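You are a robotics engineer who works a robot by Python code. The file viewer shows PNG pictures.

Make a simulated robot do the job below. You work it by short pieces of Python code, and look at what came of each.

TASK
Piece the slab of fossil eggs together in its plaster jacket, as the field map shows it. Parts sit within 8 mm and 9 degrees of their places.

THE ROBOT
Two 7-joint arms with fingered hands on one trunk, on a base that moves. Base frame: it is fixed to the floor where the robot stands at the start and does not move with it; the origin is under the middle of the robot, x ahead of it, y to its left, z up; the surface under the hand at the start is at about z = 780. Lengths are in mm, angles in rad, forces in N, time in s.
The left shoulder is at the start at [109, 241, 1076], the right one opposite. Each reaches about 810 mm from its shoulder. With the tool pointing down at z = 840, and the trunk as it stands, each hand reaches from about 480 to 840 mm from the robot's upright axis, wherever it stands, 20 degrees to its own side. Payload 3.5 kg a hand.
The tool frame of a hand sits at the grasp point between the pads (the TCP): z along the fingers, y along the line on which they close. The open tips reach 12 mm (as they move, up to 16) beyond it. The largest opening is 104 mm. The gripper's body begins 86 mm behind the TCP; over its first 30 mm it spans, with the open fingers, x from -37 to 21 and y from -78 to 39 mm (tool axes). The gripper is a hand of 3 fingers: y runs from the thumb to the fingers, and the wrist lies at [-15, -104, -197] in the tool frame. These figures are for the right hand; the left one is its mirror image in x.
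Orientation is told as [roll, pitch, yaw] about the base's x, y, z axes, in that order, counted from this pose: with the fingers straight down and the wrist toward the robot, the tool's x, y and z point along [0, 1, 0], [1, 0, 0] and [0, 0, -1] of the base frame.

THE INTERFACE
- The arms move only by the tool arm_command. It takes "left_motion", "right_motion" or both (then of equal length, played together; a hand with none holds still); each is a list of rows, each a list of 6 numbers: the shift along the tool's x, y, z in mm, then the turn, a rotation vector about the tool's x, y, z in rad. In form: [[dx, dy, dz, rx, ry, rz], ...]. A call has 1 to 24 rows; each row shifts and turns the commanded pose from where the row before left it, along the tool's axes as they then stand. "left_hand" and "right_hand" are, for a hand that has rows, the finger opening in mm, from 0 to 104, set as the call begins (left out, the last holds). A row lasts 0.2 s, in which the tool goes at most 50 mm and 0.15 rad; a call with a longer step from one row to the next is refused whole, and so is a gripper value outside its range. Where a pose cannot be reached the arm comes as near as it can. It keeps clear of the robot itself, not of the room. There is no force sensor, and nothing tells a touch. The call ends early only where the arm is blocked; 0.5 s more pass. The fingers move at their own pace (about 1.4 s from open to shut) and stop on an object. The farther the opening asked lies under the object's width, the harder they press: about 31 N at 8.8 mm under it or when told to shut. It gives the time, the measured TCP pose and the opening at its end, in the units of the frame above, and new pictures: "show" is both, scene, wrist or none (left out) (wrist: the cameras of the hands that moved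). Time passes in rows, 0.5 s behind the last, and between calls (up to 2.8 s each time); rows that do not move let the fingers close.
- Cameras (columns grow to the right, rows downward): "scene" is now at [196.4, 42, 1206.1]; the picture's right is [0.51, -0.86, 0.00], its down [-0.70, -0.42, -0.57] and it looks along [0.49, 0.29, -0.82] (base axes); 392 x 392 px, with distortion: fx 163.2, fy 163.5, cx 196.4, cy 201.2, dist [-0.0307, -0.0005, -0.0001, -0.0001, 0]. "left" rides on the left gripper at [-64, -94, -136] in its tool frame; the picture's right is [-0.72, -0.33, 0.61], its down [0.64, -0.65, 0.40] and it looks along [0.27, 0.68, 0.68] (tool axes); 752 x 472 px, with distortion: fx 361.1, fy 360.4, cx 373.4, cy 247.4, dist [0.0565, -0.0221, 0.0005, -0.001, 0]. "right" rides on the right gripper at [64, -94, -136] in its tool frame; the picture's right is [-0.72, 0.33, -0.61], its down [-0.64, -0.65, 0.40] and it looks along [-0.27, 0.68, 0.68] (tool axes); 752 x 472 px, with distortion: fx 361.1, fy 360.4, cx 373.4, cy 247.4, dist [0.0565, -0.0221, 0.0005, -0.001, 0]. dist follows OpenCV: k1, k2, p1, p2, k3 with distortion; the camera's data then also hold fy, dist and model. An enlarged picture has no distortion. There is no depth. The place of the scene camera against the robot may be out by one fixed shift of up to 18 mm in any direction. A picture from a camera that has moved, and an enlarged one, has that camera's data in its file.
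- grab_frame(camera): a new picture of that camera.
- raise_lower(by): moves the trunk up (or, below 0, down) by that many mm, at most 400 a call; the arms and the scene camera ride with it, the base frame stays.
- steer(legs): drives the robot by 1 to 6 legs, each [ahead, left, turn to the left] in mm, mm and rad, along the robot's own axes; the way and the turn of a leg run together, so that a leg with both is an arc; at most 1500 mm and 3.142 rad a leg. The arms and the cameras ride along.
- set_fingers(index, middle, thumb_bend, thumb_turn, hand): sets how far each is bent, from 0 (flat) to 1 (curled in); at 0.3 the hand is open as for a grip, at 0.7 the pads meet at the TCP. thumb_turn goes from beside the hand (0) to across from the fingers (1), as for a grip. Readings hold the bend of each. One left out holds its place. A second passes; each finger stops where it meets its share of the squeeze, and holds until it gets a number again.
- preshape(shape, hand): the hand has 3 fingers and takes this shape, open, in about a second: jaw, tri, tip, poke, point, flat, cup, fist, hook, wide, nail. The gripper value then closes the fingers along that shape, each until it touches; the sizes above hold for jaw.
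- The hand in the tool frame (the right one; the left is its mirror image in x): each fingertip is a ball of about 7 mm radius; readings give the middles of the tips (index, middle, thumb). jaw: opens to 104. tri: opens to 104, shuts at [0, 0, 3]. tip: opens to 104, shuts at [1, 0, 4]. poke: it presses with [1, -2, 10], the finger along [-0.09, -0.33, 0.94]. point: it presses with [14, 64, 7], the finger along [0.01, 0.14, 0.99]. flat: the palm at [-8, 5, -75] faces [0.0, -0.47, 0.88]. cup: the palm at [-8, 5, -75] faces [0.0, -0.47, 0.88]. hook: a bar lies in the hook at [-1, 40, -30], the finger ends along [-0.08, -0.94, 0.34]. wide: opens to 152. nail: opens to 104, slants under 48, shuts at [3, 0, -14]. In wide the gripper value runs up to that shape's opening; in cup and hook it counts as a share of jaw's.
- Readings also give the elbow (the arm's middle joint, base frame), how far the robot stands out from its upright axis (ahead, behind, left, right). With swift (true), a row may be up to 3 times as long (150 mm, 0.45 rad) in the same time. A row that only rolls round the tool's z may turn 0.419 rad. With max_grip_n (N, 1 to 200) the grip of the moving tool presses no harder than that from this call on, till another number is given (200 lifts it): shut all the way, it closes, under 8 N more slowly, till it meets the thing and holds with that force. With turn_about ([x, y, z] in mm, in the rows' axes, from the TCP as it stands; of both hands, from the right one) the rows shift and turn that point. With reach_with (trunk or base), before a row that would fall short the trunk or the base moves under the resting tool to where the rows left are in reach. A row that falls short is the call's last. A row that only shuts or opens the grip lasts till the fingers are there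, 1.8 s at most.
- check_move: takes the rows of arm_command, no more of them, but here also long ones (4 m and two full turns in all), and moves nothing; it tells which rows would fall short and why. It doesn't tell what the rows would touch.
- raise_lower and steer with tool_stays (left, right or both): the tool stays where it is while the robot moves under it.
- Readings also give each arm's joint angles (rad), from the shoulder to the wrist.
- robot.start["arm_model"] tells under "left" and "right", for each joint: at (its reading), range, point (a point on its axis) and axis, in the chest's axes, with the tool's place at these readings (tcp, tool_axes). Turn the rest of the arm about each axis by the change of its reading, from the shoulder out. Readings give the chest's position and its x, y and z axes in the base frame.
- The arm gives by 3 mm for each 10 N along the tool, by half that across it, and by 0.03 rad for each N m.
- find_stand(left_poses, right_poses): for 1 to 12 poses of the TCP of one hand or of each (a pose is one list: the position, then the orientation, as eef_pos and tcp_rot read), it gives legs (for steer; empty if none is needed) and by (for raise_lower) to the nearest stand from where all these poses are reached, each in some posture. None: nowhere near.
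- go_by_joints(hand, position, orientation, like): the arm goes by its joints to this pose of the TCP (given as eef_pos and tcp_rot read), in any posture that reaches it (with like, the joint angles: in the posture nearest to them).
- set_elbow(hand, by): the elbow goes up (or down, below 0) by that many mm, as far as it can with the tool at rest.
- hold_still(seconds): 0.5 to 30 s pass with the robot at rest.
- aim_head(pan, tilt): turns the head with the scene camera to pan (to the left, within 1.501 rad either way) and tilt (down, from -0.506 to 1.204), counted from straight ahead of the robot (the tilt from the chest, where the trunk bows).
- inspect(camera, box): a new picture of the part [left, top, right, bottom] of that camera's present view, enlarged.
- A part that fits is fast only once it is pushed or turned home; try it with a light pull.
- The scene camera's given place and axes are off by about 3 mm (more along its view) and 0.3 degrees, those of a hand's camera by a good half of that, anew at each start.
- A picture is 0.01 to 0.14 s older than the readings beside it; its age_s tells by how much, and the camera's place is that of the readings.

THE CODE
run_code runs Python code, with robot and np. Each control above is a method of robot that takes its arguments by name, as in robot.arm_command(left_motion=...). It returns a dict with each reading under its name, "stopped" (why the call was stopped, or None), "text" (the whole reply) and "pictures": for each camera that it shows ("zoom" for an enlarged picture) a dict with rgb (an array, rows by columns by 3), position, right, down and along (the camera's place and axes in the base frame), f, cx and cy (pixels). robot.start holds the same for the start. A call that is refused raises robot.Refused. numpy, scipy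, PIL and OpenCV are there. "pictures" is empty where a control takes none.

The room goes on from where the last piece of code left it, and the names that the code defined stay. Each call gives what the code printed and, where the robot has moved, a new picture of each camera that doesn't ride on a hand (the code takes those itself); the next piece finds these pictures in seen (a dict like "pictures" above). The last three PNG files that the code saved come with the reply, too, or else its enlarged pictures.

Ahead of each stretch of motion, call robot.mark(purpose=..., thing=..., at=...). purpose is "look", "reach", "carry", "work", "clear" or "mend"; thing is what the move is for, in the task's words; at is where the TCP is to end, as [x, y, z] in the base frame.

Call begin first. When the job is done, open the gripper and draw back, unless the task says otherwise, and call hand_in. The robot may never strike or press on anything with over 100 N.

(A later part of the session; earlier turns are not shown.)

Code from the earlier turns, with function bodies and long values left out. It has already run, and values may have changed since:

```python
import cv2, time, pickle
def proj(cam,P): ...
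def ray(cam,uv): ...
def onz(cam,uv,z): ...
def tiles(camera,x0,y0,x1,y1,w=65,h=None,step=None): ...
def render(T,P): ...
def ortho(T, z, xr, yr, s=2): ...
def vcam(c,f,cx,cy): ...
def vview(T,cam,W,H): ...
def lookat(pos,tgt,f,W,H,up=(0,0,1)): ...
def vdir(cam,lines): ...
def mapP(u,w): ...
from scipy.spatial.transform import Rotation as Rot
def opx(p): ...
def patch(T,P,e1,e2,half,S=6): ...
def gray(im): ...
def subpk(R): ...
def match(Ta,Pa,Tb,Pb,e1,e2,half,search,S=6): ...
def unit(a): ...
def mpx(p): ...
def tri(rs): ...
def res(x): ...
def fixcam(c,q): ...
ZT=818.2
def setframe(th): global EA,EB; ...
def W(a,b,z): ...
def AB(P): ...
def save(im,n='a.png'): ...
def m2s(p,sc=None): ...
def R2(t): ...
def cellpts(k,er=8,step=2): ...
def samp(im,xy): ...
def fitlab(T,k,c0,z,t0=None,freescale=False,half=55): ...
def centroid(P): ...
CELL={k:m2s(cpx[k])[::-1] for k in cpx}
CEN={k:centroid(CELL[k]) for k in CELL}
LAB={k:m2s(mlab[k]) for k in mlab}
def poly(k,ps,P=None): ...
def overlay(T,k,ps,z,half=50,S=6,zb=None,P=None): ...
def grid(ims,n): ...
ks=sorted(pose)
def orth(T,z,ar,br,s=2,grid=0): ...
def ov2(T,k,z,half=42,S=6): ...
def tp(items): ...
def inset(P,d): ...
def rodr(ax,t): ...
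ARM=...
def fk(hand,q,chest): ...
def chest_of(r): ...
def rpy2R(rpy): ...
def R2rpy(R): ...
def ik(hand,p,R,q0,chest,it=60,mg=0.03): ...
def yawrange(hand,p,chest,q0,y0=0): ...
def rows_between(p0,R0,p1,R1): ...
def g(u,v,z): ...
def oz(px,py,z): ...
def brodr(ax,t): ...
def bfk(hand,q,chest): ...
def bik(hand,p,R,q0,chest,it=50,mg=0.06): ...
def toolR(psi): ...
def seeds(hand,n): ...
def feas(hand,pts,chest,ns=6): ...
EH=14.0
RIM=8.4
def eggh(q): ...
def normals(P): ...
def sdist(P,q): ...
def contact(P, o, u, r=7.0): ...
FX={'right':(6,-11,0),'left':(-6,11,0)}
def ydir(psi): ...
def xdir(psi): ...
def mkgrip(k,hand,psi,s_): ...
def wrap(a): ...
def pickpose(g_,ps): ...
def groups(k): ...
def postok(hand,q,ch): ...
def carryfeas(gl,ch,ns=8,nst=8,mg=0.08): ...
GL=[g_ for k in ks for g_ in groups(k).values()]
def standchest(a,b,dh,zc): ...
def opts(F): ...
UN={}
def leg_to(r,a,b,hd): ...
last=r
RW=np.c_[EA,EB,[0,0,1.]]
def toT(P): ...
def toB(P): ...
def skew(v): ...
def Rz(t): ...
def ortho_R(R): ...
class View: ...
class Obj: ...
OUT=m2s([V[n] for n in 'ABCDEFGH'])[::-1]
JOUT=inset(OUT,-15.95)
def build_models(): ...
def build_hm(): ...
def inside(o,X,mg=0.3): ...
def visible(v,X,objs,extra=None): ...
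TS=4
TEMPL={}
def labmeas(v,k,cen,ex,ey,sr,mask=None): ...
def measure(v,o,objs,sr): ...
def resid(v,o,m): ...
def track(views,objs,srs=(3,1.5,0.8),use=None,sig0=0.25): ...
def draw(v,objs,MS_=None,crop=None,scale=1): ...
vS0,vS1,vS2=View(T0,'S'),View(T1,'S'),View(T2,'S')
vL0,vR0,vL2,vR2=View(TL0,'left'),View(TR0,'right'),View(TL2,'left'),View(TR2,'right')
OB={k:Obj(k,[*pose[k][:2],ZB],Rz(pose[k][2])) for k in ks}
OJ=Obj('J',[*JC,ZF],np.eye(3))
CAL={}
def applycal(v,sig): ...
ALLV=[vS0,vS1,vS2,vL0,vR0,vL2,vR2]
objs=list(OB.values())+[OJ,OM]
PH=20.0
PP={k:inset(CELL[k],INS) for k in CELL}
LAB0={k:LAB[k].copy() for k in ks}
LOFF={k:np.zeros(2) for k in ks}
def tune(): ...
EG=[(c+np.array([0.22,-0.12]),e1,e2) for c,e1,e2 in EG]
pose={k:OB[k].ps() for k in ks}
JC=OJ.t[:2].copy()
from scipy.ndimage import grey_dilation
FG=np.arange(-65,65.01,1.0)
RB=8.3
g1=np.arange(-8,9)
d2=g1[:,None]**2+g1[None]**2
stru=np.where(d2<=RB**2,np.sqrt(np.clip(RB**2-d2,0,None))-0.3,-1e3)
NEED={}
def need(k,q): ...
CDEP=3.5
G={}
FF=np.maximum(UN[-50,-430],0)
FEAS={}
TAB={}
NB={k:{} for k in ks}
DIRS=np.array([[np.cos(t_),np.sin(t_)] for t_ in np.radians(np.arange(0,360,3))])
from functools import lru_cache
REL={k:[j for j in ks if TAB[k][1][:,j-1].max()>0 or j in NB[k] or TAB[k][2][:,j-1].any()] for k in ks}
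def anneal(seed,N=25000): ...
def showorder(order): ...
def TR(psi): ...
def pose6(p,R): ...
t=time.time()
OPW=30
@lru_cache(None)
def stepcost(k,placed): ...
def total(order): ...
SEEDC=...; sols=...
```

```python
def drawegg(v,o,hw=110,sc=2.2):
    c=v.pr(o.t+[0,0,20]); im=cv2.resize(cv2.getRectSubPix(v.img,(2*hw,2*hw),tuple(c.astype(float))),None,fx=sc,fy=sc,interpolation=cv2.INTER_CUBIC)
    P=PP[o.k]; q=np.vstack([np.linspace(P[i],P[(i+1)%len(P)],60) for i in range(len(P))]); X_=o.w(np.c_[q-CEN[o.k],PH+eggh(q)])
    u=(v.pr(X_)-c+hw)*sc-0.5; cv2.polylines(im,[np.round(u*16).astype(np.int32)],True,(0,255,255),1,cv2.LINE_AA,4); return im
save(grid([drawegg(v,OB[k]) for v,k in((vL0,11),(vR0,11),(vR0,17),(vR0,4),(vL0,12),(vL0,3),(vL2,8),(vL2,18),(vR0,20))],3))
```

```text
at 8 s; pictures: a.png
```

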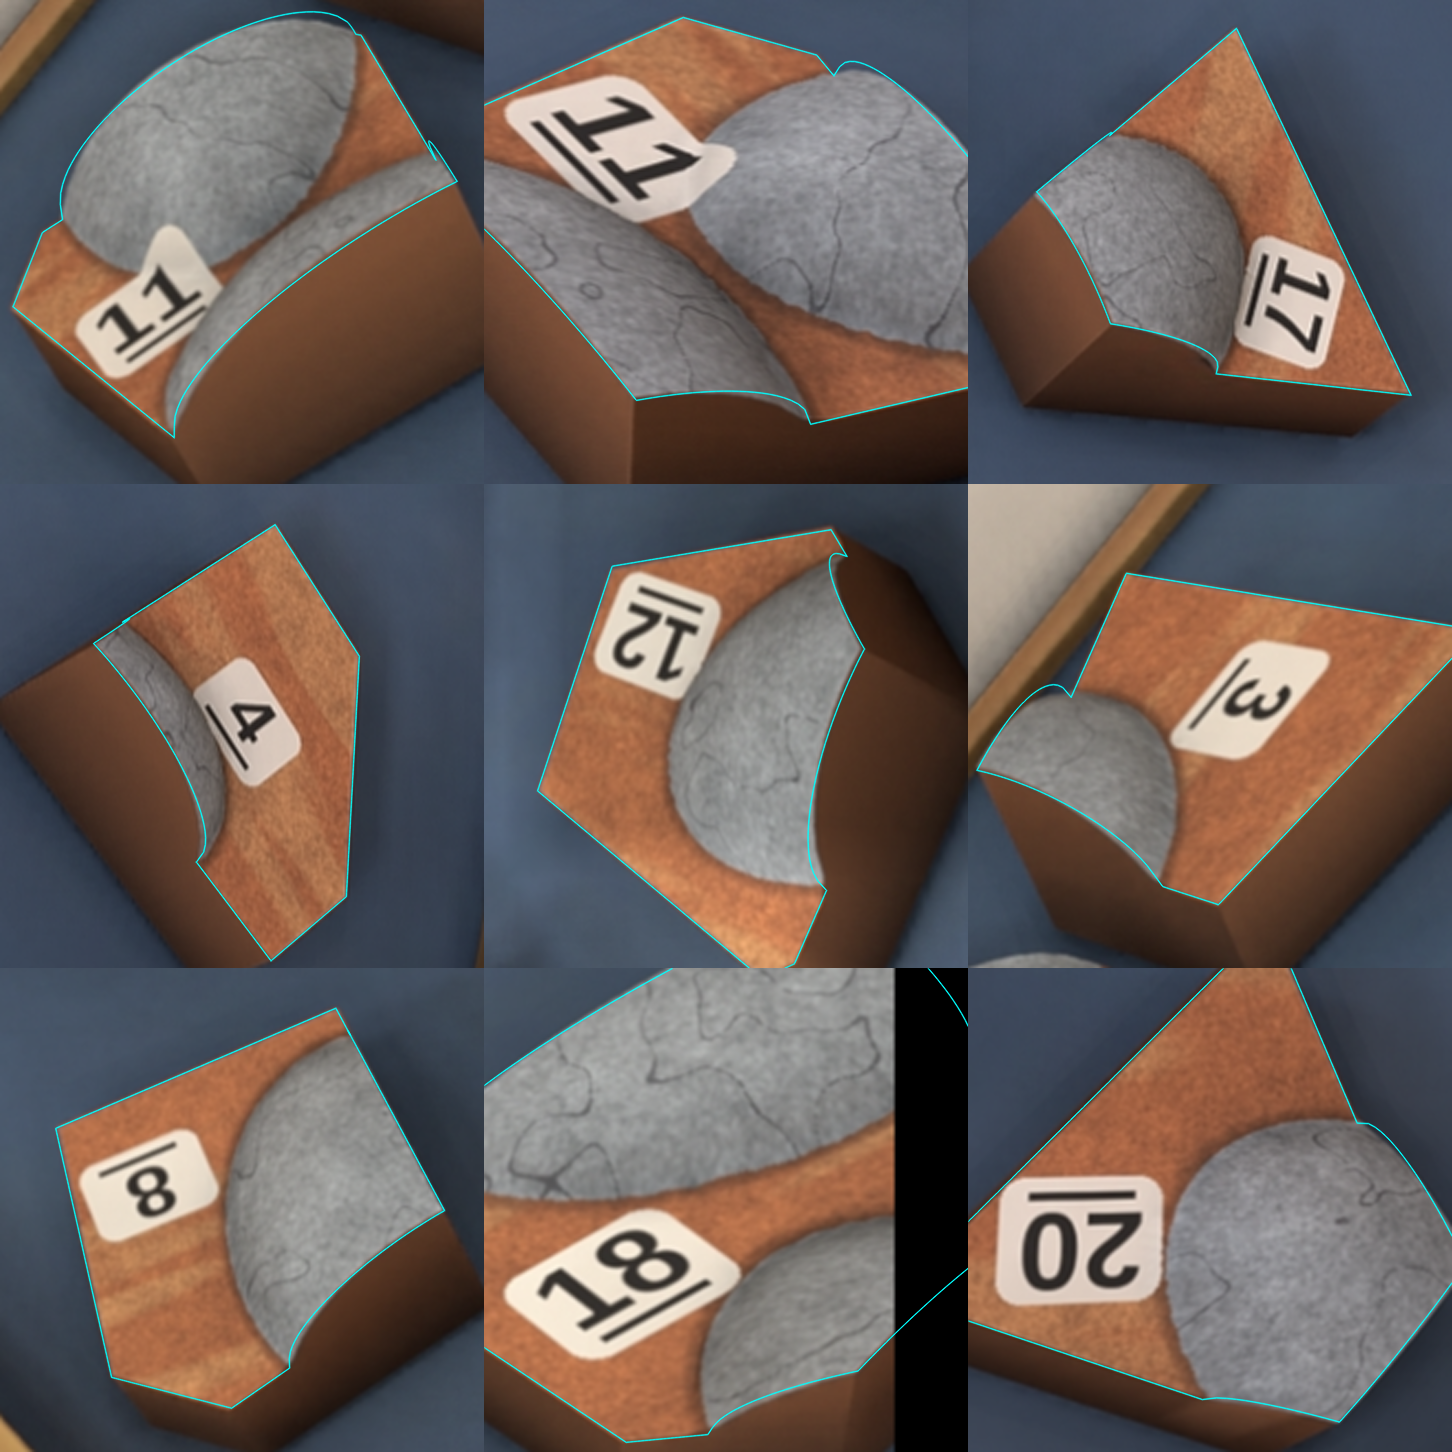

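```python
def eggh(q):
    q=np.asarray(q,float); hh=np.zeros(q.shape[:-1]); K=0.93; b=np.sqrt(1-K)
    for c,e1,e2 in EG:
        r2=((q-c)@e1)**2+((q-c)@e2)**2; hh=np.maximum(hh,EH*(np.sqrt(1-K*np.clip(r2,0,1))-b)/(1-b))
    return np.where(hh<1e-6,0,hh)
build_hm()
for k in ks:
    q=np.stack(np.meshgrid(FG,FG,indexing='ij'),-1)+CEN[k]; NEED[k]=grey_dilation(np.where(sdist(PP[k],q)<0.5,PH+eggh(q),-1e3),structure=stru)
EXTRA={(3,'right',3):2,(3,'right',9):2,(3,'left',9):2,(3,'left',3):3,(6,'right',0):1,(18,'left',3):1}
TB={}
for k in ks:
    gl=G[k]; u=np.array([ydir(g_['psi']) for g_ in gl]); xx=np.array([xdir(g_['psi']) for g_ in gl]); B=np.array([g_['balls'] for g_ in gl]); sg=np.array([1,1,-1.])[None,:,None]
    Cn=B-sg*u[:,None]*7.5; hh=np.min([eggh(Cn+xx[:,None]*d) for d in(-2.5,0,2.5)],0)+PH-CDEP
    hf=hh[:,:2].min(1); ht=hh[:,2]
    nd=np.stack([np.full((len(gl),3),-1e3) if j==k else np.max([need(j,B+sg*u[:,None]*o_) for o_ in(0,2,4)],0) for j in ks],2)
    cst=[];dev=[]
    for g_ in gl:
        key=(k,g_['hand'],int(np.round(np.degrees(g_['psi'])/30))%12); f=FEAS.get(key); y=abs(np.degrees(wrap(g_['psi']+pose[k][2]))); y2=abs(np.degrees(g_['psi']))
        kin=EXTRA.get(key,50) if f is None or f.max()==0 else (1.0 if (f>0).sum()<2 else 0)
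        kin+=max(0,max(y,y2)-115)/20
        com=abs(g_['s']+FX[g_['hand']][0]/2+FX[g_['hand']][1]/2)
        cst.append(kin+max(0,7-g_['mg'])*0.6+max(0,com-3)*0.15); dev.append(np.abs(g_['dev']).max())
    TB[k]=dict(c=np.array(cst)+100*(TAB[k][0]>=100),dev=np.array(dev),hf=hf,ht=ht,nf=nd[:,:2].max(1),nt=nd[:,2],conf=TAB[k][2],w=np.array([g_['w'] for g_ in gl]))
TILTS=np.radians([0,4,-4,8,-8,12,-12]); TILTC=1.5
def allcost(k,placed,loose):
    t_=TB[k]; pl=[j-1 for j in placed]; lo=[j-1 for j in loose]
    nf=t_['nf'][:,pl].max(1) if pl else -1e3+t_['hf']; nt=t_['nt'][:,pl].max(1) if pl else -1e3+t_['hf']
    dz=(t_['w'][:,None]+14)*np.tan(TILTS)[None]      # thumb higher by dz
    zf=np.minimum(t_['hf'][:,None],t_['ht'][:,None]-dz); zt=zf+dz
    d=np.clip(np.maximum(np.maximum(nf,RIM+8)[:,None]-zf,np.maximum(nt,RIM+8)[:,None]-zt),0,None)
    c=t_['c'][:,None]+np.hypot(t_['dev'][:,None],np.degrees(TILTS)[None])/4+TILTC*(TILTS!=0)[None]+100*t_['conf'][:,lo].any(1)[:,None]+np.minimum(d,12)/10+np.clip(d-12,0,None)*0.8+np.clip(d-16,0,None)*1.5+100*(np.minimum(zf,zt)<10)
    return c,d,zf,zt
@lru_cache(None)
def stepcost(k,placed):
    c,d,zf,zt=allcost(k,placed,[j for j in REL[k] if j not in placed]); i,j=np.unravel_index(np.argmin(c),c.shape)
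    nn=[NB[k][j_] for j_ in placed if j_ in NB[k]]; op=(-DIRS@np.array(nn).T).min(1).max() if nn else 1
    return c[i,j]+max(0,0.5-op)*OPW,i,d[i,j],op,TILTS[j],zf[i,j],zt[i,j]
def showorder(order):
    S_=set()
    for k in order:
        c,i,d,op,tl,zf,zt=stepcost(k,tuple(j for j in REL[k] if j in S_)); g_=G[k][i]; S_.add(k)
        print('%2d %-5s psi %4.0f pick %4.0f s %3.0f dev %2.0f mg %2.0f tilt %3.0f zf %.0f zt %.0f drop %2.0f open %.2f cost %.1f'%(k,g_['hand'],np.degrees(g_['psi']),np.degrees(wrap(g_['psi']+pose[k][2])),g_['s'],np.abs(g_['dev']).max(),g_['mg'],np.degrees(tl),zf,zt,d,op,c))
for SEEDC in (1,10):
    sols=sorted(anneal(s_,40000) for s_ in range(6))
    for c,o in sols[:4]: print(round(c,1),[int(x) for x in o])
    showorder(sols[0][1])
```

```text
66.2 [20, 6, 1, 7, 15, 2, 4, 9, 11, 18, 8, 5, 12, 10, 16, 19, 3, 13, 14, 17]
66.2 [6, 20, 1, 7, 9, 11, 15, 18, 2, 8, 5, 12, 10, 3, 16, 19, 4, 13, 14, 17]
66.2 [6, 20, 1, 7, 9, 11, 15, 18, 2, 8, 5, 12, 10, 3, 16, 19, 14, 13, 4, 17]
66.2 [6, 20, 1, 7, 9, 11, 18, 8, 5, 12, 10, 3, 16, 14, 15, 19, 13, 2, 4, 17]
20 right psi -129 pick   73 s   0 dev  3 mg  9 tilt   0 zf 16 zt 16 drop  0 open 1.00 cost 1.5
 6 right psi    3 pick  -67 s   6 dev  3 mg  7 tilt   0 zf 16 zt 16 drop  0 open 1.00 cost 2.1
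 1 right psi  -90 pick   49 s  12 dev  4 mg  7 tilt   0 zf 16 zt 16 drop  0 open 0.91 cost 2.3
 7 left  psi  -93 pick   46 s  -5 dev  7 mg  8 tilt   0 zf 16 zt 16 drop  0 open 1.00 cost 1.7
15 left  psi   -9 pick -171 s  -5 dev 12 mg  9 tilt   0 zf 16 zt 16 drop 12 open 0.59 cost 7.0
 2 right psi    3 pick  112 s   0 dev  3 mg 17 tilt   0 zf 16 zt 16 drop 12 open 0.71 cost 1.8
 4 right psi   90 pick   54 s   8 dev  2 mg  7 tilt   0 zf 16 zt 16 drop  0 open 1.00 cost 0.8
 9 left  psi  -93 pick   81 s   5 dev  1 mg 11 tilt   0 zf 16 zt 16 drop 12 open 0.69 cost 2.2
11 right psi   -6 pick  -28 s   0 dev  2 mg 14 tilt   0 zf 27 zt 27 drop  0 open 0.95 cost 0.4
18 right psi   90 pick   83 s   5 dev  4 mg  7 tilt   0 zf 16 zt 16 drop 12 open 0.69 cost 2.3
 8 left  psi  -93 pick   68 s  -5 dev  5 mg 13 tilt   0 zf 16 zt 16 drop 12 open 0.52 cost 2.4
 5 left  psi   12 pick   43 s   0 dev 12 mg  7 tilt   0 zf 16 zt 16 drop  0 open 0.88 cost 3.0
12 left  psi  -90 pick   23 s   0 dev  4 mg  7 tilt   0 zf 16 zt 16 drop 12 open 0.81 cost 2.3
10 right psi   15 pick   31 s   6 dev 15 mg  7 tilt   0 zf 16 zt 16 drop  0 open 0.86 cost 3.8
16 right psi   96 pick   51 s   0 dev 11 mg  6 tilt   0 zf 16 zt 16 drop 12 open 0.54 cost 4.5
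19 right psi   90 pick  101 s   0 dev  4 mg 11 tilt   0 zf 16 zt 16 drop 12 open 0.69 cost 2.2
 3 right psi   87 pick  -93 s   5 dev  3 mg 10 tilt  12 zf 16 zt 29 drop 13 open 0.83 cost 7.5
13 right psi   99 pick   17 s  -2 dev  6 mg 14 tilt   0 zf 16 zt 16 drop 12 open 0.64 cost 2.9
14 right psi  -18 pick  162 s   0 dev 13 mg 15 tilt   0 zf 16 zt 16 drop 12 open 0.70 cost 6.8
17 right psi   39 pick  -44 s   3 dev  1 mg  8 tilt  12 zf 16 zt 29 drop 11 open 0.40 cost 8.8
66.2 [6, 20, 1, 7, 9, 11, 15, 18, 8, 5, 2, 12, 10, 3, 19, 16, 14, 4, 13, 17]
66.2 [6, 20, 1, 7, 9, 11, 15, 18, 8, 5, 12, 2, 10, 3, 16, 19, 13, 14, 4, 17]
66.2 [6, 20, 1, 7, 9, 11, 15, 18, 8, 5, 12, 10, 3, 2, 19, 16, 14, 4, 13, 17]
66.2 [6, 20, 1, 7, 9, 11, 15, 18, 8, 19, 5, 12, 10, 16, 3, 13, 2, 4, 14, 17]
 6 right psi    3 pick  -67 s   6 dev  3 mg  7 tilt   0 zf 16 zt 16 drop  0 open 1.00 cost 2.1
20 right psi -129 pick   73 s   0 dev  3 mg  9 tilt   0 zf 16 zt 16 drop  0 open 1.00 cost 1.5
 1 right psi  -90 pick   49 s  12 dev  4 mg  7 tilt   0 zf 16 zt 16 drop  0 open 0.91 cost 2.3
 7 left  psi  -93 pick   46 s  -5 dev  7 mg  8 tilt   0 zf 16 zt 16 drop  0 open 1.00 cost 1.7
 9 left  psi  -93 pick   81 s  -5 dev  1 mg 15 tilt   0 zf 16 zt 16 drop  0 open 1.00 cost 0.3
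11 right psi   -6 pick  -28 s   0 dev  2 mg 14 tilt   0 zf 27 zt 27 drop  0 open 0.95 cost 0.4
15 left  psi   -9 pick -171 s  -5 dev 12 mg  9 tilt   0 zf 16 zt 16 drop 12 open 0.59 cost 7.0
18 right psi   90 pick   83 s   5 dev  4 mg  7 tilt   0 zf 16 zt 16 drop 12 open 0.69 cost 2.3
 8 left  psi  -93 pick   68 s  -5 dev  5 mg 13 tilt   0 zf 16 zt 16 drop 12 open 0.52 cost 2.4
 5 left  psi   12 pick   43 s   0 dev 12 mg  7 tilt   0 zf 16 zt 16 drop  0 open 0.88 cost 3.0
 2 right psi    3 pick  112 s   0 dev  3 mg 17 tilt   0 zf 16 zt 16 drop 12 open 0.71 cost 1.8
12 left  psi  -90 pick   23 s   0 dev  4 mg  7 tilt   0 zf 16 zt 16 drop 12 open 0.81 cost 2.3
10 right psi   15 pick   31 s   6 dev 15 mg  7 tilt   0 zf 16 zt 16 drop  0 open 0.86 cost 3.8
 3 right psi   87 pick  -93 s   5 dev  3 mg 10 tilt  12 zf 16 zt 29 drop 13 open 0.83 cost 7.5
19 right psi   90 pick  101 s   0 dev  4 mg 11 tilt   0 zf 16 zt 16 drop 12 open 0.69 cost 2.2
16 right psi   96 pick   51 s   0 dev 11 mg  6 tilt   0 zf 16 zt 16 drop 12 open 0.54 cost 4.5
14 right psi  -18 pick  162 s   0 dev 13 mg 15 tilt   0 zf 16 zt 16 drop 12 open 0.70 cost 6.8
 4 right psi   84 pick   48 s   4 dev  6 mg  7 tilt   0 zf 16 zt 16 drop 12 open 0.65 cost 2.6
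13 right psi   99 pick   17 s  -2 dev  6 mg 14 tilt   0 zf 16 zt 16 drop 12 open 0.64 cost 2.9
17 right psi   39 pick  -44 s   3 dev  1 mg  8 tilt  12 zf 16 zt 29 drop 11 open 0.40 cost 8.8
at 8 s; pictures: none, as the robot has not moved
```

```python
from scipy.optimize import linprog
ORDER=[20,6,1,7,15,2,9,4,11,18,8,5,12,10,3,19,16,13,14,17]
showorder(ORDER)
NO,_,_=normals(OUT); RIMN={k:[i for i in range(8) if np.sum(np.abs((CELL[k]-OUT[i])@NO[i])<0.3)>=2] for k in ks}
def compact(gap=0.2,gr=0.2):
    A_=[];b_=[]
    for k in ks:
        for j,n_ in NB[k].items():
            row=np.zeros(40); row[2*k-2:2*k]=n_; row[2*j-2:2*j]=-n_; A_.append(row); b_.append(0.5-gap)
        for i in RIMN[k]:
            row=np.zeros(40); row[2*k-2:2*k]=NO[i]; A_.append(row); b_.append(0.85-gr)
    r=linprog(np.tile([-1,1.],20),A_ub=A_,b_ub=b_,bounds=(None,None)); return {k:r.x[2*k-2:2*k] for k in ks}
COMP=compact(); print({k:COMP[k].round(1).tolist() for k in ORDER})
last=robot.hold_still if False else last
def rd(r,hand): return toT(r[hand+'_eef_pos']), RW.T@rpy2R(r[hand+'_tcp_rot'])
def psi_of(R): return np.arctan2(-R[0,1],R[1,1])
def dense(wps):
    P=[];R=[]
    for (p0,R0_),(p1,R1_) in zip(wps[:-1],wps[1:]):
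        rv=Rot.from_matrix(R1_@R0_.T).as_rotvec(); n_=max(2,int(max(np.linalg.norm(p1-p0),np.linalg.norm(rv)*330)/0.5)); s_=np.arange(n_)/n_
        P.append(p0+s_[:,None]*(p1-p0)); R.append(Rot.from_rotvec(s_[:,None]*rv).as_matrix()@R0_)
    return np.vstack(P+[wps[-1][0][None]]),np.concatenate(R+[wps[-1][1][None]])
def sample_path(wps,vmax=48,wmax=0.146,n=None,ramp=1.5):
    P,R=dense(wps); dp=np.linalg.norm(np.diff(P,axis=0),axis=1); dr=np.linalg.norm(Rot.from_matrix(R[1:]@R[:-1].transpose(0,2,1)).as_rotvec(),axis=1)
    c=np.r_[0,np.cumsum(np.maximum(dp/vmax,dr/wmax)+1e-9)]; N=n or max(1,int(np.ceil(c[-1])))
    while True:
        sp=np.minimum(1,np.minimum(np.arange(N)+1,N-np.arange(N))/(ramp+1)); 
        if n or c[-1]/sp.sum()*sp.max()<=0.99: break
        N+=1
    u=np.cumsum(sp)/sp.sum()*c[-1]; f=np.interp(u,c,np.arange(len(c))); out=[]
    for x in f:
        i=min(int(x),len(P)-2); a_=x-i; out.append((P[i]*(1-a_)+P[i+1]*a_,ortho_R(R[i]*(1-a_)+R[i+1]*a_)))
    return out
def torows(start,poses):
    rows=[]; p,R=start
    for p1,R1_ in poses: rows.append([float(x) for x in rows_between(p,R,p1,R1_)]); p,R=p1,R1_
    return rows
def arc(p0,R0_,p1,R1_,zc,turn=None,n=14,up=0.22,dn=0.22):
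    """way points: up, across at height zc, down; turn = the yaw to be made on the way"""
    d=wrap(psi_of(R1_)-psi_of(R0_)) if turn is None else turn
    rest=Rot.from_matrix(Rz(-d)@R1_@R0_.T).as_rotvec(); w_=[(p0,R0_)]
    z0=max(p0[2],zc-12); z1=max(p1[2],zc-12)
    if z0>p0[2]+1: w_.append((np.r_[p0[:2],z0],R0_))
    for s_ in np.linspace(0,1,n+1)[1:]:
        z=z0+(z1-z0)*s_; bump=np.sin(np.pi/2*min(1,s_/up,(1-s_)/dn)); z=z+max(0,zc-z)*bump
        w_.append((np.r_[p0[:2]+(p1[:2]-p0[:2])*s_,z],Rz(d*s_)@Rot.from_rotvec(rest*s_).as_matrix()@R0_))
    if z1>p1[2]+1: w_.append((p1,R1_))
    return w_
def simtrack(hand,q,poses,ch,mg=0.02):
    q=np.array(q,float); ok=np.ones(len(q),bool); mm=np.full(len(q),9.); rg=ARM[hand]['rng']; Q=[]
    for p,R in poses:
        q,o=bik(hand,np.repeat(toB(p)[None],len(q),0),np.repeat((RW@R)[None],len(q),0),q,ch,25,mg); ok&=o&postok(hand,q,ch); Q.append(q.copy())
        mm=np.minimum(mm,np.minimum(q-rg[:,0],rg[:,1]-q).min(1))
    return ok,mm,np.array(Q)
def postures(hand,poses,ch,ns=80,show=4):
    p,R=poses[0]; q,ok=bik(hand,np.repeat(toB(p)[None],ns,0),np.repeat((RW@R)[None],ns,0),seeds(hand,ns),ch,60,0.1); q=q[ok]
    if not len(q): print('  no posture'); return []
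    ok,mm,Q=simtrack(hand,q,poses,ch); idx=[i for i in np.argsort(-mm) if ok[i]]; out=[]
    for i in idx:
        if all(np.abs(Q[0,i]-x).max()>0.35 for x in out):
            out.append(Q[0,i])
            if len(out)<=show: print('  margin %.2f'%mm[i],Q[0,i].round(2),'->',Q[-1,i].round(2),'elbow',toT(bfk(hand,Q[[0,-1],i],ch)[2][:,3]).round(0).tolist())
    return out
def planned(k):
    S_=set(ORDER[:ORDER.index(k)]); c,i,d,op,tl,zf,zt=stepcost(k,tuple(j for j in REL[k] if j in S_)); return G[k][i]
def carry_poses(g_,turn=None):
    k=g_['k']; ab,y=pickpose(g_,OB[k].ps()); a=(np.r_[ab,822],TR(y)); b=(np.r_[g_['tcp']+JC,835],TR(g_['psi']))
    return [(a[0]+[0,0,35],a[1]),a]+sample_path(arc(*a,*b,880,turn),ramp=0)
CH=chest_of(last); g_=planned(20); d=wrap(-OB[20].ps()[2])
for tn in (d,d-2*np.pi): print(np.degrees(tn)); postures('right',carry_poses(g_,tn),CH)
```

```text
20 right psi -129 pick   73 s   0 dev  3 mg  9 tilt   0 zf 16 zt 16 drop  0 open 1.00 cost 1.5
 6 right psi    3 pick  -67 s   6 dev  3 mg  7 tilt   0 zf 16 zt 16 drop  0 open 1.00 cost 2.1
 1 right psi  -90 pick   49 s  12 dev  4 mg  7 tilt   0 zf 16 zt 16 drop  0 open 0.91 cost 2.3
 7 left  psi  -93 pick   46 s  -5 dev  7 mg  8 tilt   0 zf 16 zt 16 drop  0 open 1.00 cost 1.7
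15 left  psi   -9 pick -171 s  -5 dev 12 mg  9 tilt   0 zf 16 zt 16 drop 12 open 0.59 cost 7.0
 2 right psi    3 pick  112 s   0 dev  3 mg 17 tilt   0 zf 16 zt 16 drop 12 open 0.71 cost 1.8
 9 left  psi  -93 pick   81 s  -5 dev  1 mg 15 tilt   0 zf 16 zt 16 drop  0 open 1.00 cost 0.3
 4 right psi   84 pick   48 s   4 dev  6 mg  7 tilt   0 zf 16 zt 16 drop 12 open 0.65 cost 2.6
11 right psi   -6 pick  -28 s   0 dev  2 mg 14 tilt   0 zf 27 zt 27 drop  0 open 0.95 cost 0.4
18 right psi   90 pick   83 s   5 dev  4 mg  7 tilt   0 zf 16 zt 16 drop 12 open 0.69 cost 2.3
 8 left  psi  -93 pick   68 s  -5 dev  5 mg 13 tilt   0 zf 16 zt 16 drop 12 open 0.52 cost 2.4
 5 left  psi   12 pick   43 s   0 dev 12 mg  7 tilt   0 zf 16 zt 16 drop  0 open 0.88 cost 3.0
12 left  psi  -90 pick   23 s   0 dev  4 mg  7 tilt   0 zf 16 zt 16 drop 12 open 0.81 cost 2.3
10 right psi   15 pick   31 s   6 dev 15 mg  7 tilt   0 zf 16 zt 16 drop  0 open 0.86 cost 3.8
 3 right psi   87 pick  -93 s   5 dev  3 mg 10 tilt  12 zf 16 zt 29 drop 13 open 0.83 cost 7.5
19 right psi   90 pick  101 s   0 dev  4 mg 11 tilt   0 zf 16 zt 16 drop 12 open 0.69 cost 2.2
16 right psi   96 pick   51 s   0 dev 11 mg  6 tilt   0 zf 16 zt 16 drop 12 open 0.54 cost 4.5
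13 right psi   99 pick   17 s  -2 dev  6 mg 14 tilt   0 zf 16 zt 16 drop 12 open 0.64 cost 2.9
14 right psi  -18 pick  162 s   0 dev 13 mg 15 tilt   0 zf 16 zt 16 drop 12 open 0.70 cost 6.8
17 right psi   39 pick  -44 s   3 dev  1 mg  8 tilt  12 zf 16 zt 29 drop 11 open 0.40 cost 8.8
{20: [0.6, -0.3], 6: [0.8, -0.0], 1: [1.0, -0.3], 7: [0.9, -0.5], 15: [0.7, -0.2], 2: [0.7, -0.5], 9: [1.0, -0.8], 4: [0.7, -0.9], 11: [1.1, -1.2], 18: [1.2, -0.9], 8: [1.1, -0.7], 5: [1.4, -0.7], 12: [1.5, -0.9], 10: [1.7, -0.7], 3: [1.8, -0.9], 19: [1.2, -1.5], 16: [1.4, -1.2], 13: [1.5, -1.2], 14: [1.7, -1.2], 17: [1.8, -1.2]}
158.00259862676845
  margin 0.30 [ 1.84  1.05 -2.26  1.72 -0.88  0.57  2.  ] -> [ 1.71  0.22 -2.15  1.72 -1.29  1.55  0.52] elbow [[442.0, -191.0, 1204.0], [234.0, -62.0, 1185.0]]
  margin 0.24 [ 1.89  1.04 -2.32  1.72  2.32 -0.55 -1.18] -> [ 1.73  0.21 -2.18  1.72  1.87 -1.52 -2.63] elbow [[439.0, -188.0, 1210.0], [230.0, -61.0, 1191.0]]
  margin 0.20 [ 1.49  1.13 -1.77  1.72  1.98 -0.74 -0.97] -> [ 1.52  0.31 -1.91  1.72  1.68 -1.76 -2.58] elbow [[452.0, -211.0, 1160.0], [258.0, -72.0, 1136.0]]
  margin 0.08 [ 1.28  1.14 -1.5   1.72 -1.27  0.83  2.21] -> [ 1.41  0.34 -1.77  1.72 -1.56  1.88  0.57] elbow [[453.0, -220.0, 1137.0], [265.0, -82.0, 1108.0]]
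-201.99740137323155
at 8 s; pictures: none, as the robot has not moved
```

```python
def bodypts(hand,q,ch):
    p,R,pts,_=bfk(hand,q,ch); sx=1 if hand=='right' else -1
    loc=np.array([[0,70,10],[0,-68,10],[0,0,15],[0,75,-60],[sx*85,-100,-136],[0,30,-120]],float)
    return toT(np.concatenate([p[:,None]+np.einsum('nij,kj->nki',R,loc),pts[:,[3,4,5,6]]],1))
def clearance(hand,q,ch):
    X_=bodypts(hand,q,ch); rad=np.array([8,8,8,15,25,30,60,55,55,50.])
    a_,b_,z_=X_[...,0],X_[...,1],X_[...,2]
    board=np.maximum((262+(z_-795)*0.577-b_)*0.866,np.maximum(np.abs(a_-10)-200,z_-1052))
    return dict(table=(np.where(b_>-200,z_-846,999)-rad).min().round(0),board=(board-rad).min().round(0),back=(462-b_-rad).min().round(0),wall=(553-a_-rad).min().round(0))
def jpath(hand,q0,q1,ch): return clearance(hand,np.linspace(q0,q1,40),ch)
def solve(hand,p,R,q,ch): 
    q,ok=bik(hand,toB(p)[None],(RW@R)[None],np.array(q,float)[None],ch,100,0.03); return q[0],ok[0]
g_=planned(20); ab,y=pickpose(g_,OB[20].ps())
pH=np.r_[ab,905]; q,ok=solve('right',pH,TR(y),[1.84,1.05,-2.26,1.72,-0.88,0.57,2.0],CH); print(q.round(2),ok)
print(jpath('right',last['right_joint angles'],q,CH))
q2,ok=solve('right',pH,TR(y),[1.89,1.04,-2.32,1.72,2.32,-0.55,-1.18],CH); print(q2.round(2),jpath('right',last['right_joint angles'],q2,CH))
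for qq in (q,q2): print(toT(bfk('right',np.linspace(last['right_joint angles'],qq,8),CH)[0]).round(0).tolist())
p0,R0_=rd(last,'right')
print(robot.check_move(right_motion=torows((p0,R0_),[(pH,TR(y))]))['text'])
```

```text
[ 2.    1.09 -2.28  1.79 -0.91  0.66  2.1 ] True
{'table': np.float64(36.0), 'board': np.float64(193.0), 'back': np.float64(279.0), 'wall': np.float64(44.0)}
[ 2.05  1.07 -2.35  1.79  2.29 -0.63 -1.08] {'table': np.float64(36.0), 'board': np.float64(149.0), 'back': np.float64(207.0), 'wall': np.float64(47.0)}
[[-57.0, 43.0, 1212.0], [-43.0, 69.0, 1175.0], [-14.0, 96.0, 1138.0], [31.0, 118.0, 1097.0], [89.0, 124.0, 1048.0], [146.0, 108.0, 995.0], [191.0, 72.0, 945.0], [218.0, 29.0, 905.0]]
[[-57.0, 43.0, 1212.0], [-87.0, -34.0, 1168.0], [-120.0, -70.0, 1209.0], [-123.0, -3.0, 1273.0], [-56.0, 133.0, 1267.0], [71.0, 221.0, 1152.0], [184.0, 175.0, 995.0], [218.0, 29.0, 905.0]]
right hand would fall short: row 1 (row 1: joint 7 at its end (1 is at the shoulder); short by 125.0 mm and 0.384 rad; another posture of the arm reaches the last pose; with reach_with the robot looks for a place from which the rows are in reach)
right fingertips at the last pose, as now bent (base frame): [[515.0, 72.0, 902.0], [532.0, 72.0, 901.0], [513.0, -45.0, 903.0]]
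at 8 s; pictures: scene
```

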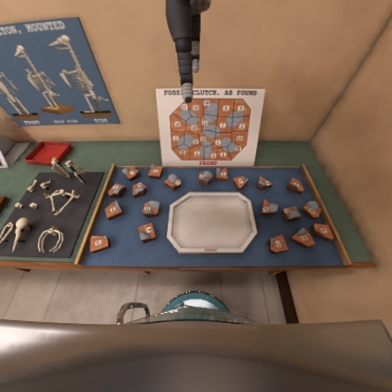

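```python
CMD={h_:rd(last,h_) for h_ in FX}; LOG=[]
def upd(r):
    global last,CH
    last=r; CH=chest_of(r); LOG.append({k:v for k,v in r.items() if k not in('pictures','text')})
    if r['stopped']: print('STOPPED:',r['stopped'])
    extra=[k for k in r if k not in robot.start]
    if extra: print('NOTE',{k:r[k] for k in extra})
def status(hand):
    p,R=rd(last,hand); c=CMD[hand]
    print('%s t=%.1f tcp'%(hand,last['time_s']),p.round(1),'psi %.1f'%np.degrees(psi_of(R)),'lag',(p-c[0]).round(1),(Rot.from_matrix(R@c[1].T).as_rotvec()*1000).round(0),'w',last[hand+'_grip_width'],'tips',last[hand+'_fingertips'],'q',np.round(last[hand+'_joint angles'],2))
def mark(purpose,thing,p): robot.mark(purpose=purpose,thing=thing,at=[float(x) for x in toB(p)])
def byjoints(hand,p,R,like):
    P=pose6(p,R); upd(robot.go_by_joints(hand=hand,position=P[:3],orientation=P[3:],like=[float(x) for x in like])); CMD[hand]=(np.array(p,float),R); status(hand)
def play(hand,poses,opening=None,force=None,quiet=False):
    kw={}
    if opening is not None: kw[hand+'_hand']=float(opening)
    if force is not None: kw['max_grip_n']=force
    nch=int(np.ceil(len(poses)/24)); m=int(np.ceil(len(poses)/nch))
    for i in range(0,len(poses),m):
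        ch=poses[i:i+m]; r=robot.arm_command(**{hand+'_motion':torows(CMD[hand],ch)},**kw); kw={}; upd(r); CMD[hand]=ch[-1]
        p,R=rd(r,hand)
        if r['stopped'] or np.linalg.norm(p-ch[-1][0])>8:
            CMD[hand]=(p,R); print(r['text']); raise RuntimeError('move fell short')
    if not quiet: status(hand)
def check(hand,poses):
    idx=np.unique(np.round(np.linspace(0,len(poses)-1,min(24,len(poses)))).astype(int))
    return robot.check_move(**{hand+'_motion':torows(CMD[hand],[poses[i] for i in idx])})['text'].split('\n')[0]
mark('reach','piece 20',np.r_[ab,822])
byjoints('right',pH,TR(y),q)
print(check('right',carry_poses(g_)))
play('right',sample_path([CMD['right'],(np.r_[ab,858],TR(y))],vmax=20),opening=g_['w']+16)
```

```text
right t=12.2 tcp [217.2  30.5 905.2] psi 73.0 lag [-0.6  1.2  0.2] [-2.  2. -0.] w 103.7 tips [[5.7, 58.3, 3.1], [-11.0, 58.5, 4.1], [-0.4, -59.4, 1.8]] q [ 1.93  1.11 -2.21  1.78 -0.95  0.68  2.12]
every row is in reach
NOTE {"right joints allow a turn about the tool's z of": [0.175, -5.585]}
right t=13.4 tcp [217.5  29.9 858.4] psi 73.1 lag [-0.4  0.6  0.4] [-2.  2.  2.] w 62.0 tips [[6.0, 37.1, 3.4], [-11.4, 38.3, 4.7], [-0.2, -36.4, 3.6]] q [ 1.78  1.08 -2.17  1.72 -0.95  0.61  2.04]
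at 13 s; pictures: scene
```

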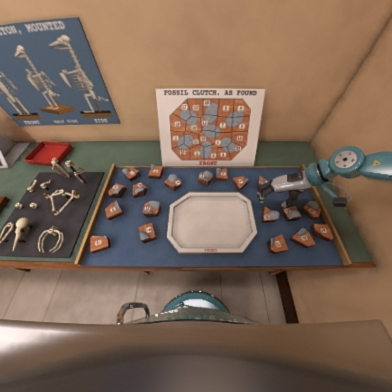

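```python
def setcal(v): CAL[v.name]=(v.R_raw.T@(v.t-v.t_raw), v.R_raw.T@v.R)
def meancal(vs): return (np.mean([v.R_raw.T@(v.t-v.t_raw) for v in vs],0), Rot.from_matrix([v.R_raw.T@v.R for v in vs]).mean().as_matrix())
CAL['S']=meancal([vS2]); CAL['left']=meancal([vL0,vL2]); CAL['right']=meancal([vR0,vR2])
def wrist(hand):
    v=View(tiles(hand,0,0,752,472,w=256,h=162),hand); applycal(v,[2]*3+[0.005]*3); return v
def scene(pts):
    c=robot.grab_frame(camera='scene')['pictures']['scene']; uv=proj(c,toB(np.array(pts,float)))[0]
    lo=np.clip(np.floor(uv.min(0))-4,0,327).astype(int); hi=np.clip(np.maximum(np.ceil(uv.max(0))+4,lo+65),65,392).astype(int)
    v=View(tiles('scene',int(lo[0]),int(lo[1]),int(hi[0]),int(hi[1])),'S'); applycal(v,[2]*3+[0.004]*3); return v
def box(a0,a1,b0,b1,z0=800,z1=860): return [(a,b,z) for a in(a0,a1) for b in(b0,b1) for z in(z0,z1)]
def freeze(objs):
    for o in objs: o.prior([.05]*3+[1e-4,1e-4,1e-3])
def tipsT(hand,pr=None):
    p,R=pr or rd(last,hand); return p+np.array(last[hand+'_fingertips'])@R.T
def drawtips(im,v,T_,off=(0,0),sc=1,col=(255,255,0)):
    for X_ in T_:
        u=(v.pr(X_)-off+0.5)*sc-0.5; rr=7*v.f/((X_-v.t)@v.R)[2]*sc
        cv2.circle(im,tuple(int(x) for x in np.round(u*16)),int(rr*16),col,1,cv2.LINE_AA,4)
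    return im
vw=wrist('right'); vs=scene(box(-150,400,-130,220)); freeze(objs)
MS_=track([vw,vs],objs,srs=(4,2,0.8))
for v in(vw,vs): print(v.name,(v.t-v.t_raw).round(2),(v.R_raw.T@(v.t-v.t_raw)).round(2),(Rot.from_matrix(v.R_raw.T@v.R).as_rotvec()*1000).round(1),v.sd.round(3))
p,R=rd(last,'right'); print(R.T@(vw.t_raw-p), R.T@(vw.t-p))
im=drawtips(draw(vw,objs,MS_),vw,tipsT('right')); save(cv2.resize(im,None,fx=0.8,fy=0.8,interpolation=cv2.INTER_AREA),'a.png')
im=drawtips(draw(vs,objs,MS_,scale=3),vs,tipsT('right'),sc=3); c=(vs.pr(p)*3).astype(int); save(im[max(0,c[1]-450):c[1]+450,max(0,c[0]-450):c[0]+600],'b.png')
```

```text
right [0.11 1.92 4.95] [ 4.52 -1.1  -2.54] [ -6.7 -10.    7.2] [0.407 0.522 0.192 0.002 0.001 0.001]
S [3.38 6.2  0.08] [ 3.41 -5.25  3.28] [2.9 1.3 3.1] [0.191 0.179 0.145 0.    0.    0.   ]
[  65.064106    -95.17231513 -135.8653839 ] [  63.20737883  -94.71565302 -140.81409088]
at 14 s; pictures: a.png, b.png
```

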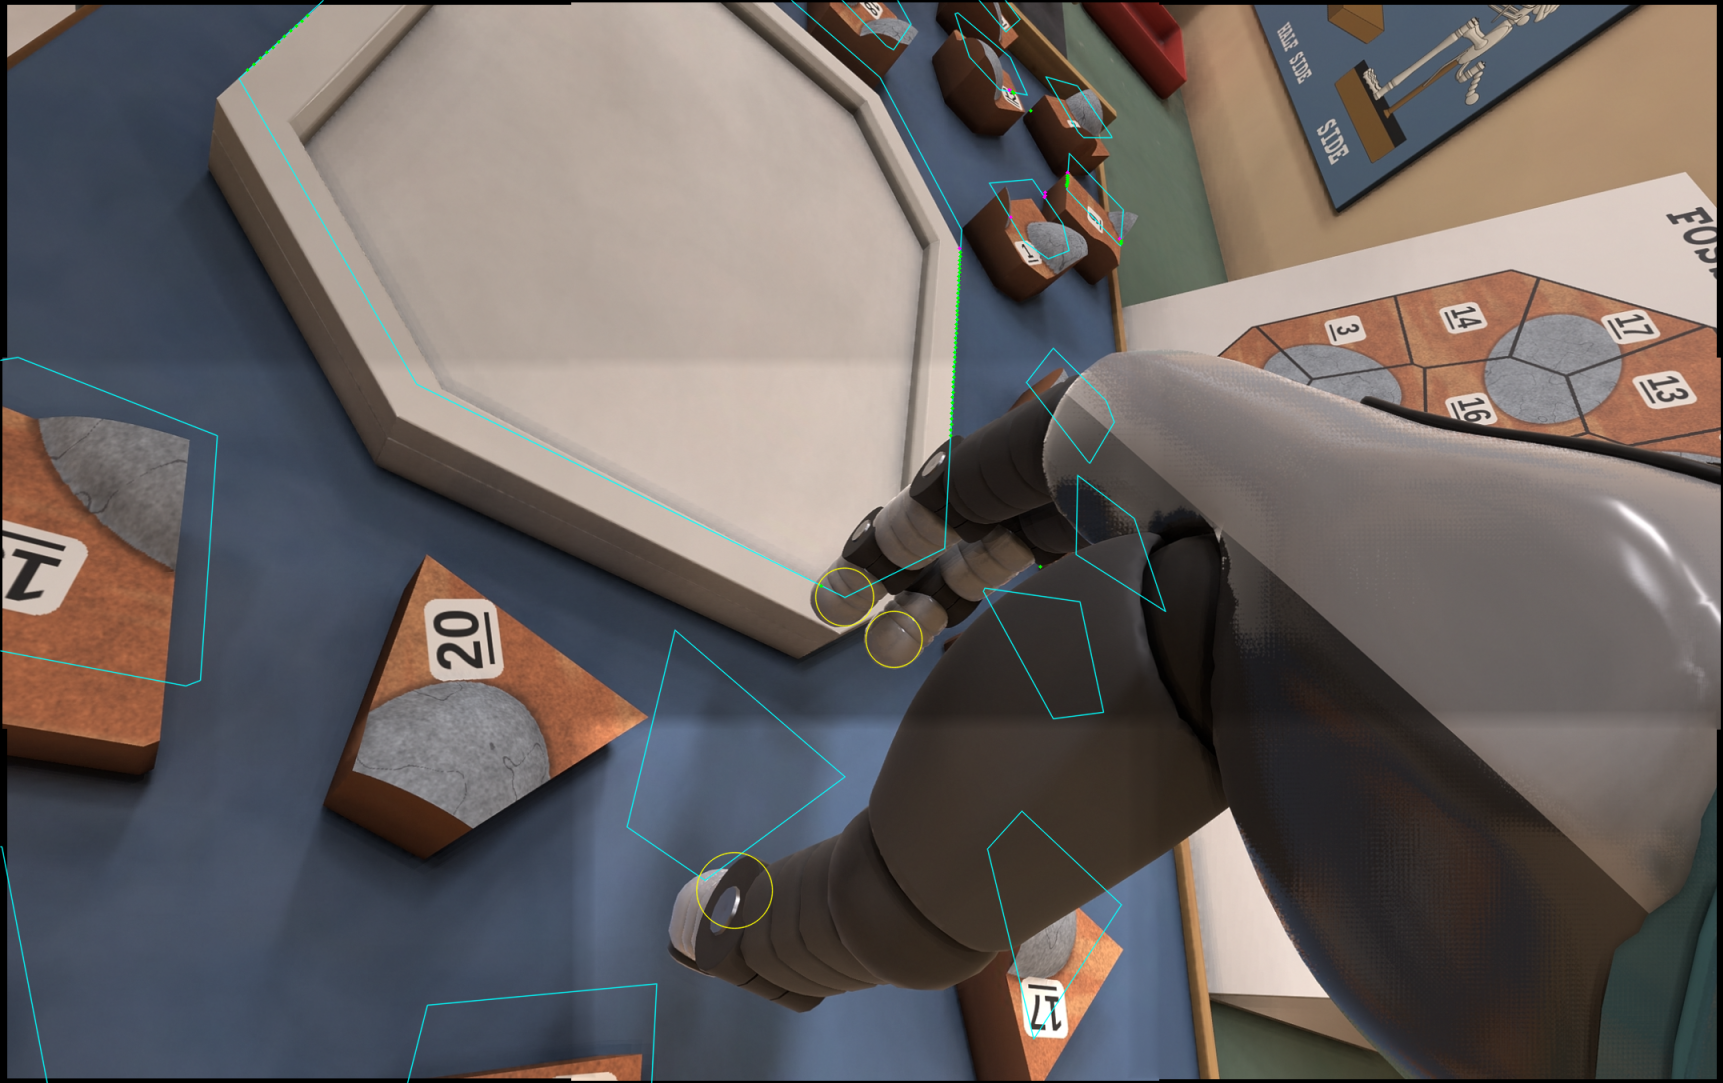

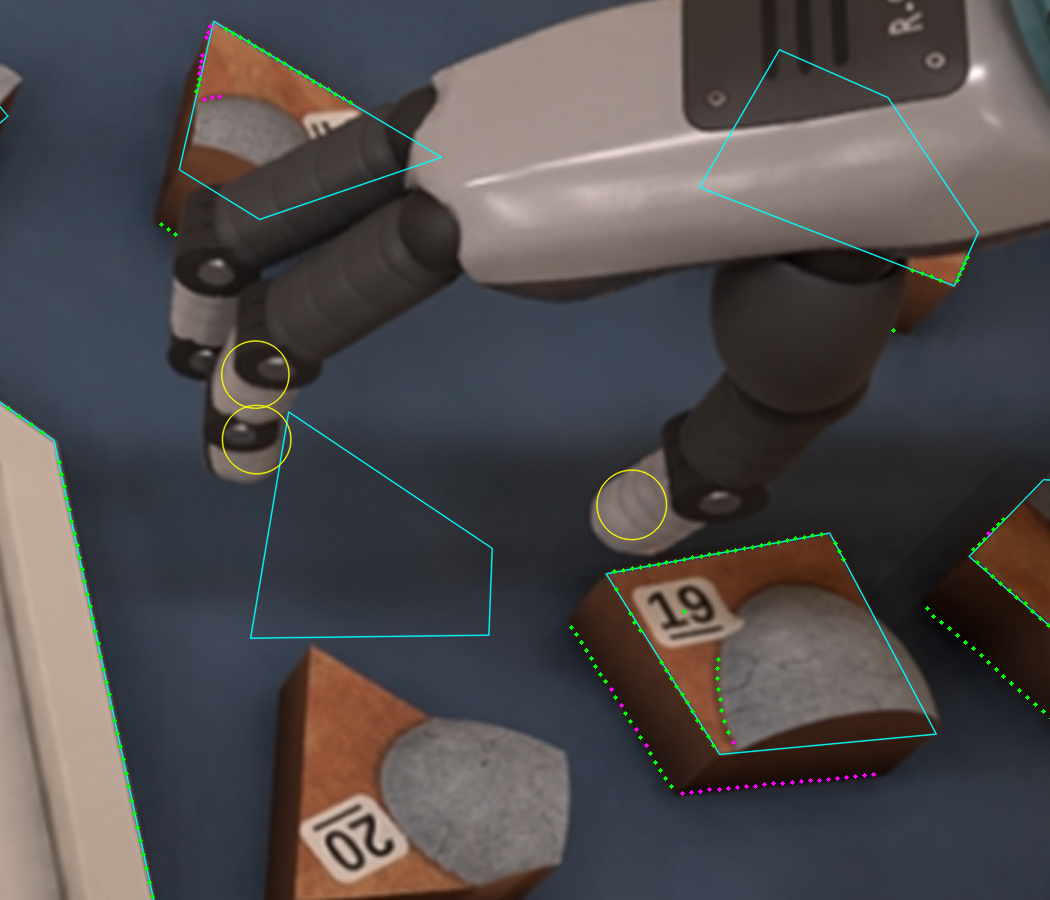

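```python
vs=scene(box(-420,430,-170,250)); freeze(objs); MS_=track([vs],objs,srs=(3,1.5,0.8))
def topdraw(v,z,ar,br,sc,objs):
    im=v.top(z,ar,br,sc).copy()
    for o in objs:
        if o.k=='M': continue
        P=o.w(np.c_[JOUT,np.full(8,RIM)] if o.k=='J' else np.c_[PP[o.k]-CEN[o.k],np.full(len(PP[o.k]),PH)]); P=v.t+(P-v.t)*((z-v.t[2])/(P[:,2]-v.t[2]))[:,None]
        cv2.polylines(im,[np.round(np.c_[(P[:,0]-ar[0])*sc,(br[1]-P[:,1])*sc]*16).astype(np.int32)],True,(0,255,255),1,cv2.LINE_AA,4)
    return im
save(topdraw(vs,ZT,(-430,440),(-180,260),2,objs))
print(LOG[0])
```

```text
{'stopped': None, 'time_s': 12.2, 'left_eef_pos': [268.5, 678.0, 1150.5], 'left_tcp_rot': [0.0, 0.001, 0.232], 'left_grip_width': 103.5, 'left_shape': 'jaw', 'left_bend': [0.3, 0.3, 0.3, 0.97], 'left_fingertips': [[-5.5, 58.0, 2.7], [11.0, 58.7, 4.4], [-0.1, -59.5, 1.1]], 'left_joint angles': [0.339, 1.269, 0.625, 2.175, 1.436, -1.862, 0.431], 'left_elbow': [-10.8, 715.0, 1131.9], 'right_eef_pos': [518.6, 15.2, 905.2], 'right_tcp_rot': [0.002, -0.001, 1.501], 'right_grip_width': 103.7, 'right_shape': 'jaw', 'right_bend': [0.3, 0.3, 0.3, 0.97], 'right_fingertips': [[5.7, 58.3, 3.1], [-11.0, 58.5, 4.1], [-0.4, -59.4, 1.8]], 'right_joint angles': [1.934, 1.11, -2.208, 1.782, -0.951, 0.681, 2.119], 'right_elbow': [340.8, -262.5, 1221.6], 'trunk travel left (down, up)': [-295.0, 459.0], 'robot x, y, heading': [11.0, 174.6, 0.23], 'stands out': [499.0, 240.0, 603.0, 573.0], 'chest position': [55.9, 183.2, 1203.0], 'chest axes': [[0.9652, 0.2273, -0.1296], [-0.2292, 0.9734, 0.0], [0.1262, 0.0297, 0.9916]], 'head pan, tilt': [0.0, 1.0]}
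at 14 s; pictures: a.png
```

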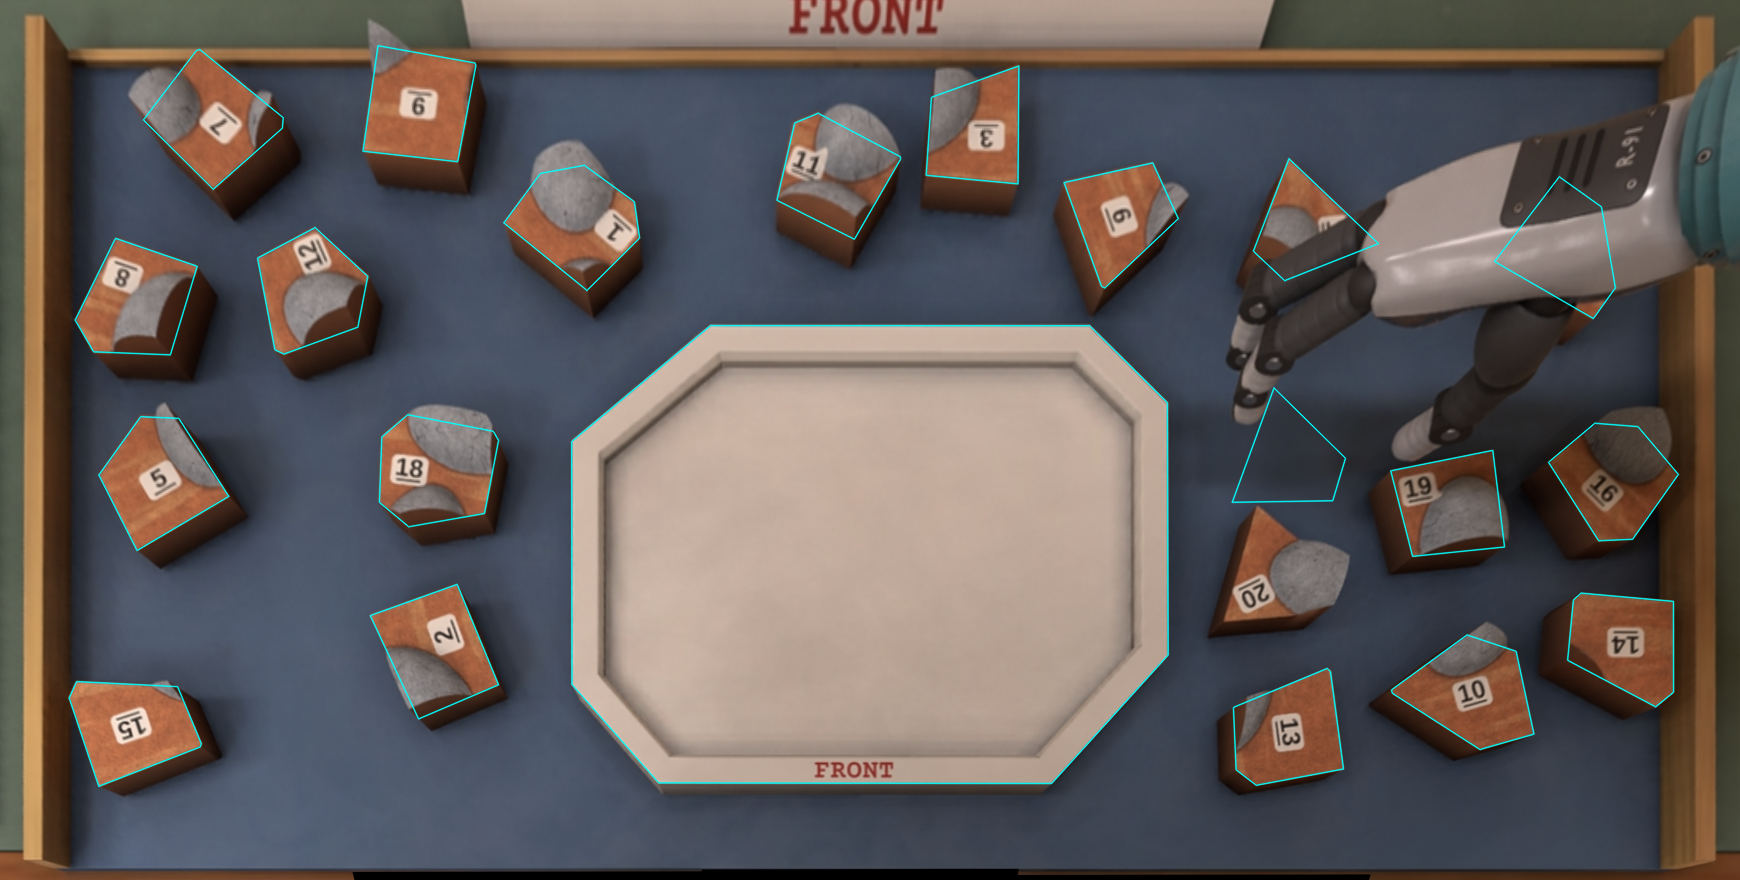

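```python
def refind(v,k,c0,z,half=45):
    """find piece k anew near c0 (label place) by its label, any turn"""
    S_=TS; im=cv2.GaussianBlur(v.top(z,(c0[0]-half,c0[0]+half),(c0[1]-half,c0[1]+half),S_)[...,2].astype(np.float32),(0,0),1); best=(-1,); n_=im.shape[0]
    for d in np.arange(0,360,3.):
        M=cv2.getRotationMatrix2D(((n_-1)/2,(n_-1)/2),-d,1); Rm=cv2.matchTemplate(cv2.warpAffine(im,M,(n_,n_)),TEMPL[k],cv2.TM_CCOEFF_NORMED); dx,dy,mx=subpk(np.nan_to_num(Rm))
        if mx>best[0]: best=(mx,d,dx,dy)
    mx,d,dx,dy=best; t_=np.radians(d); lab=np.array(c0)+R2(t_)@np.array([dx,-dy])/S_
    o=OB[k]; o.t=np.r_[lab+R2(t_)@(CEN[k]-LAB[k]),z-PH]; o.R=Rz(t_); print('refound',k,round(mx,2),o.ps().round(2))
FLAT=[3,3,0.05,1e-4,1e-4,0.1]
refind(vs,20,(197,-36),ZT); freeze(objs); OB[20].prior(FLAT); MS_=track([vs],objs,srs=(2,1,0.8)); print(OB[20].ps())
applycal(vw,[2]*3+[0.005]*3)
save(cv2.resize(drawtips(draw(vw,objs),vw,tipsT('right')),None,fx=0.7,fy=0.7,interpolation=cv2.INTER_AREA),'a.png')
freeze(objs); MS_=track([vw],objs,srs=(4,2,0.8)); v=vw
print(v.name,(v.t-v.t_raw).round(2),(v.R_raw.T@(v.t-v.t_raw)).round(2),(Rot.from_matrix(v.R_raw.T@v.R).as_rotvec()*1000).round(1),v.sd.round(3))
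save(cv2.resize(drawtips(draw(vw,objs,MS_),vw,tipsT('right')),None,fx=0.7,fy=0.7,interpolation=cv2.INTER_AREA),'b.png')
```

```text
refound 20 0.97 [208.35 -27.39  -2.67]
[208.44414184 -27.42993297  -2.68626741]
right [0.5  2.89 4.8 ] [ 5.16 -0.31 -2.22] [ -4.1 -11.3   7.3] [0.537 0.342 0.235 0.002 0.001 0.001]
at 14 s; pictures: a.png, b.png
```

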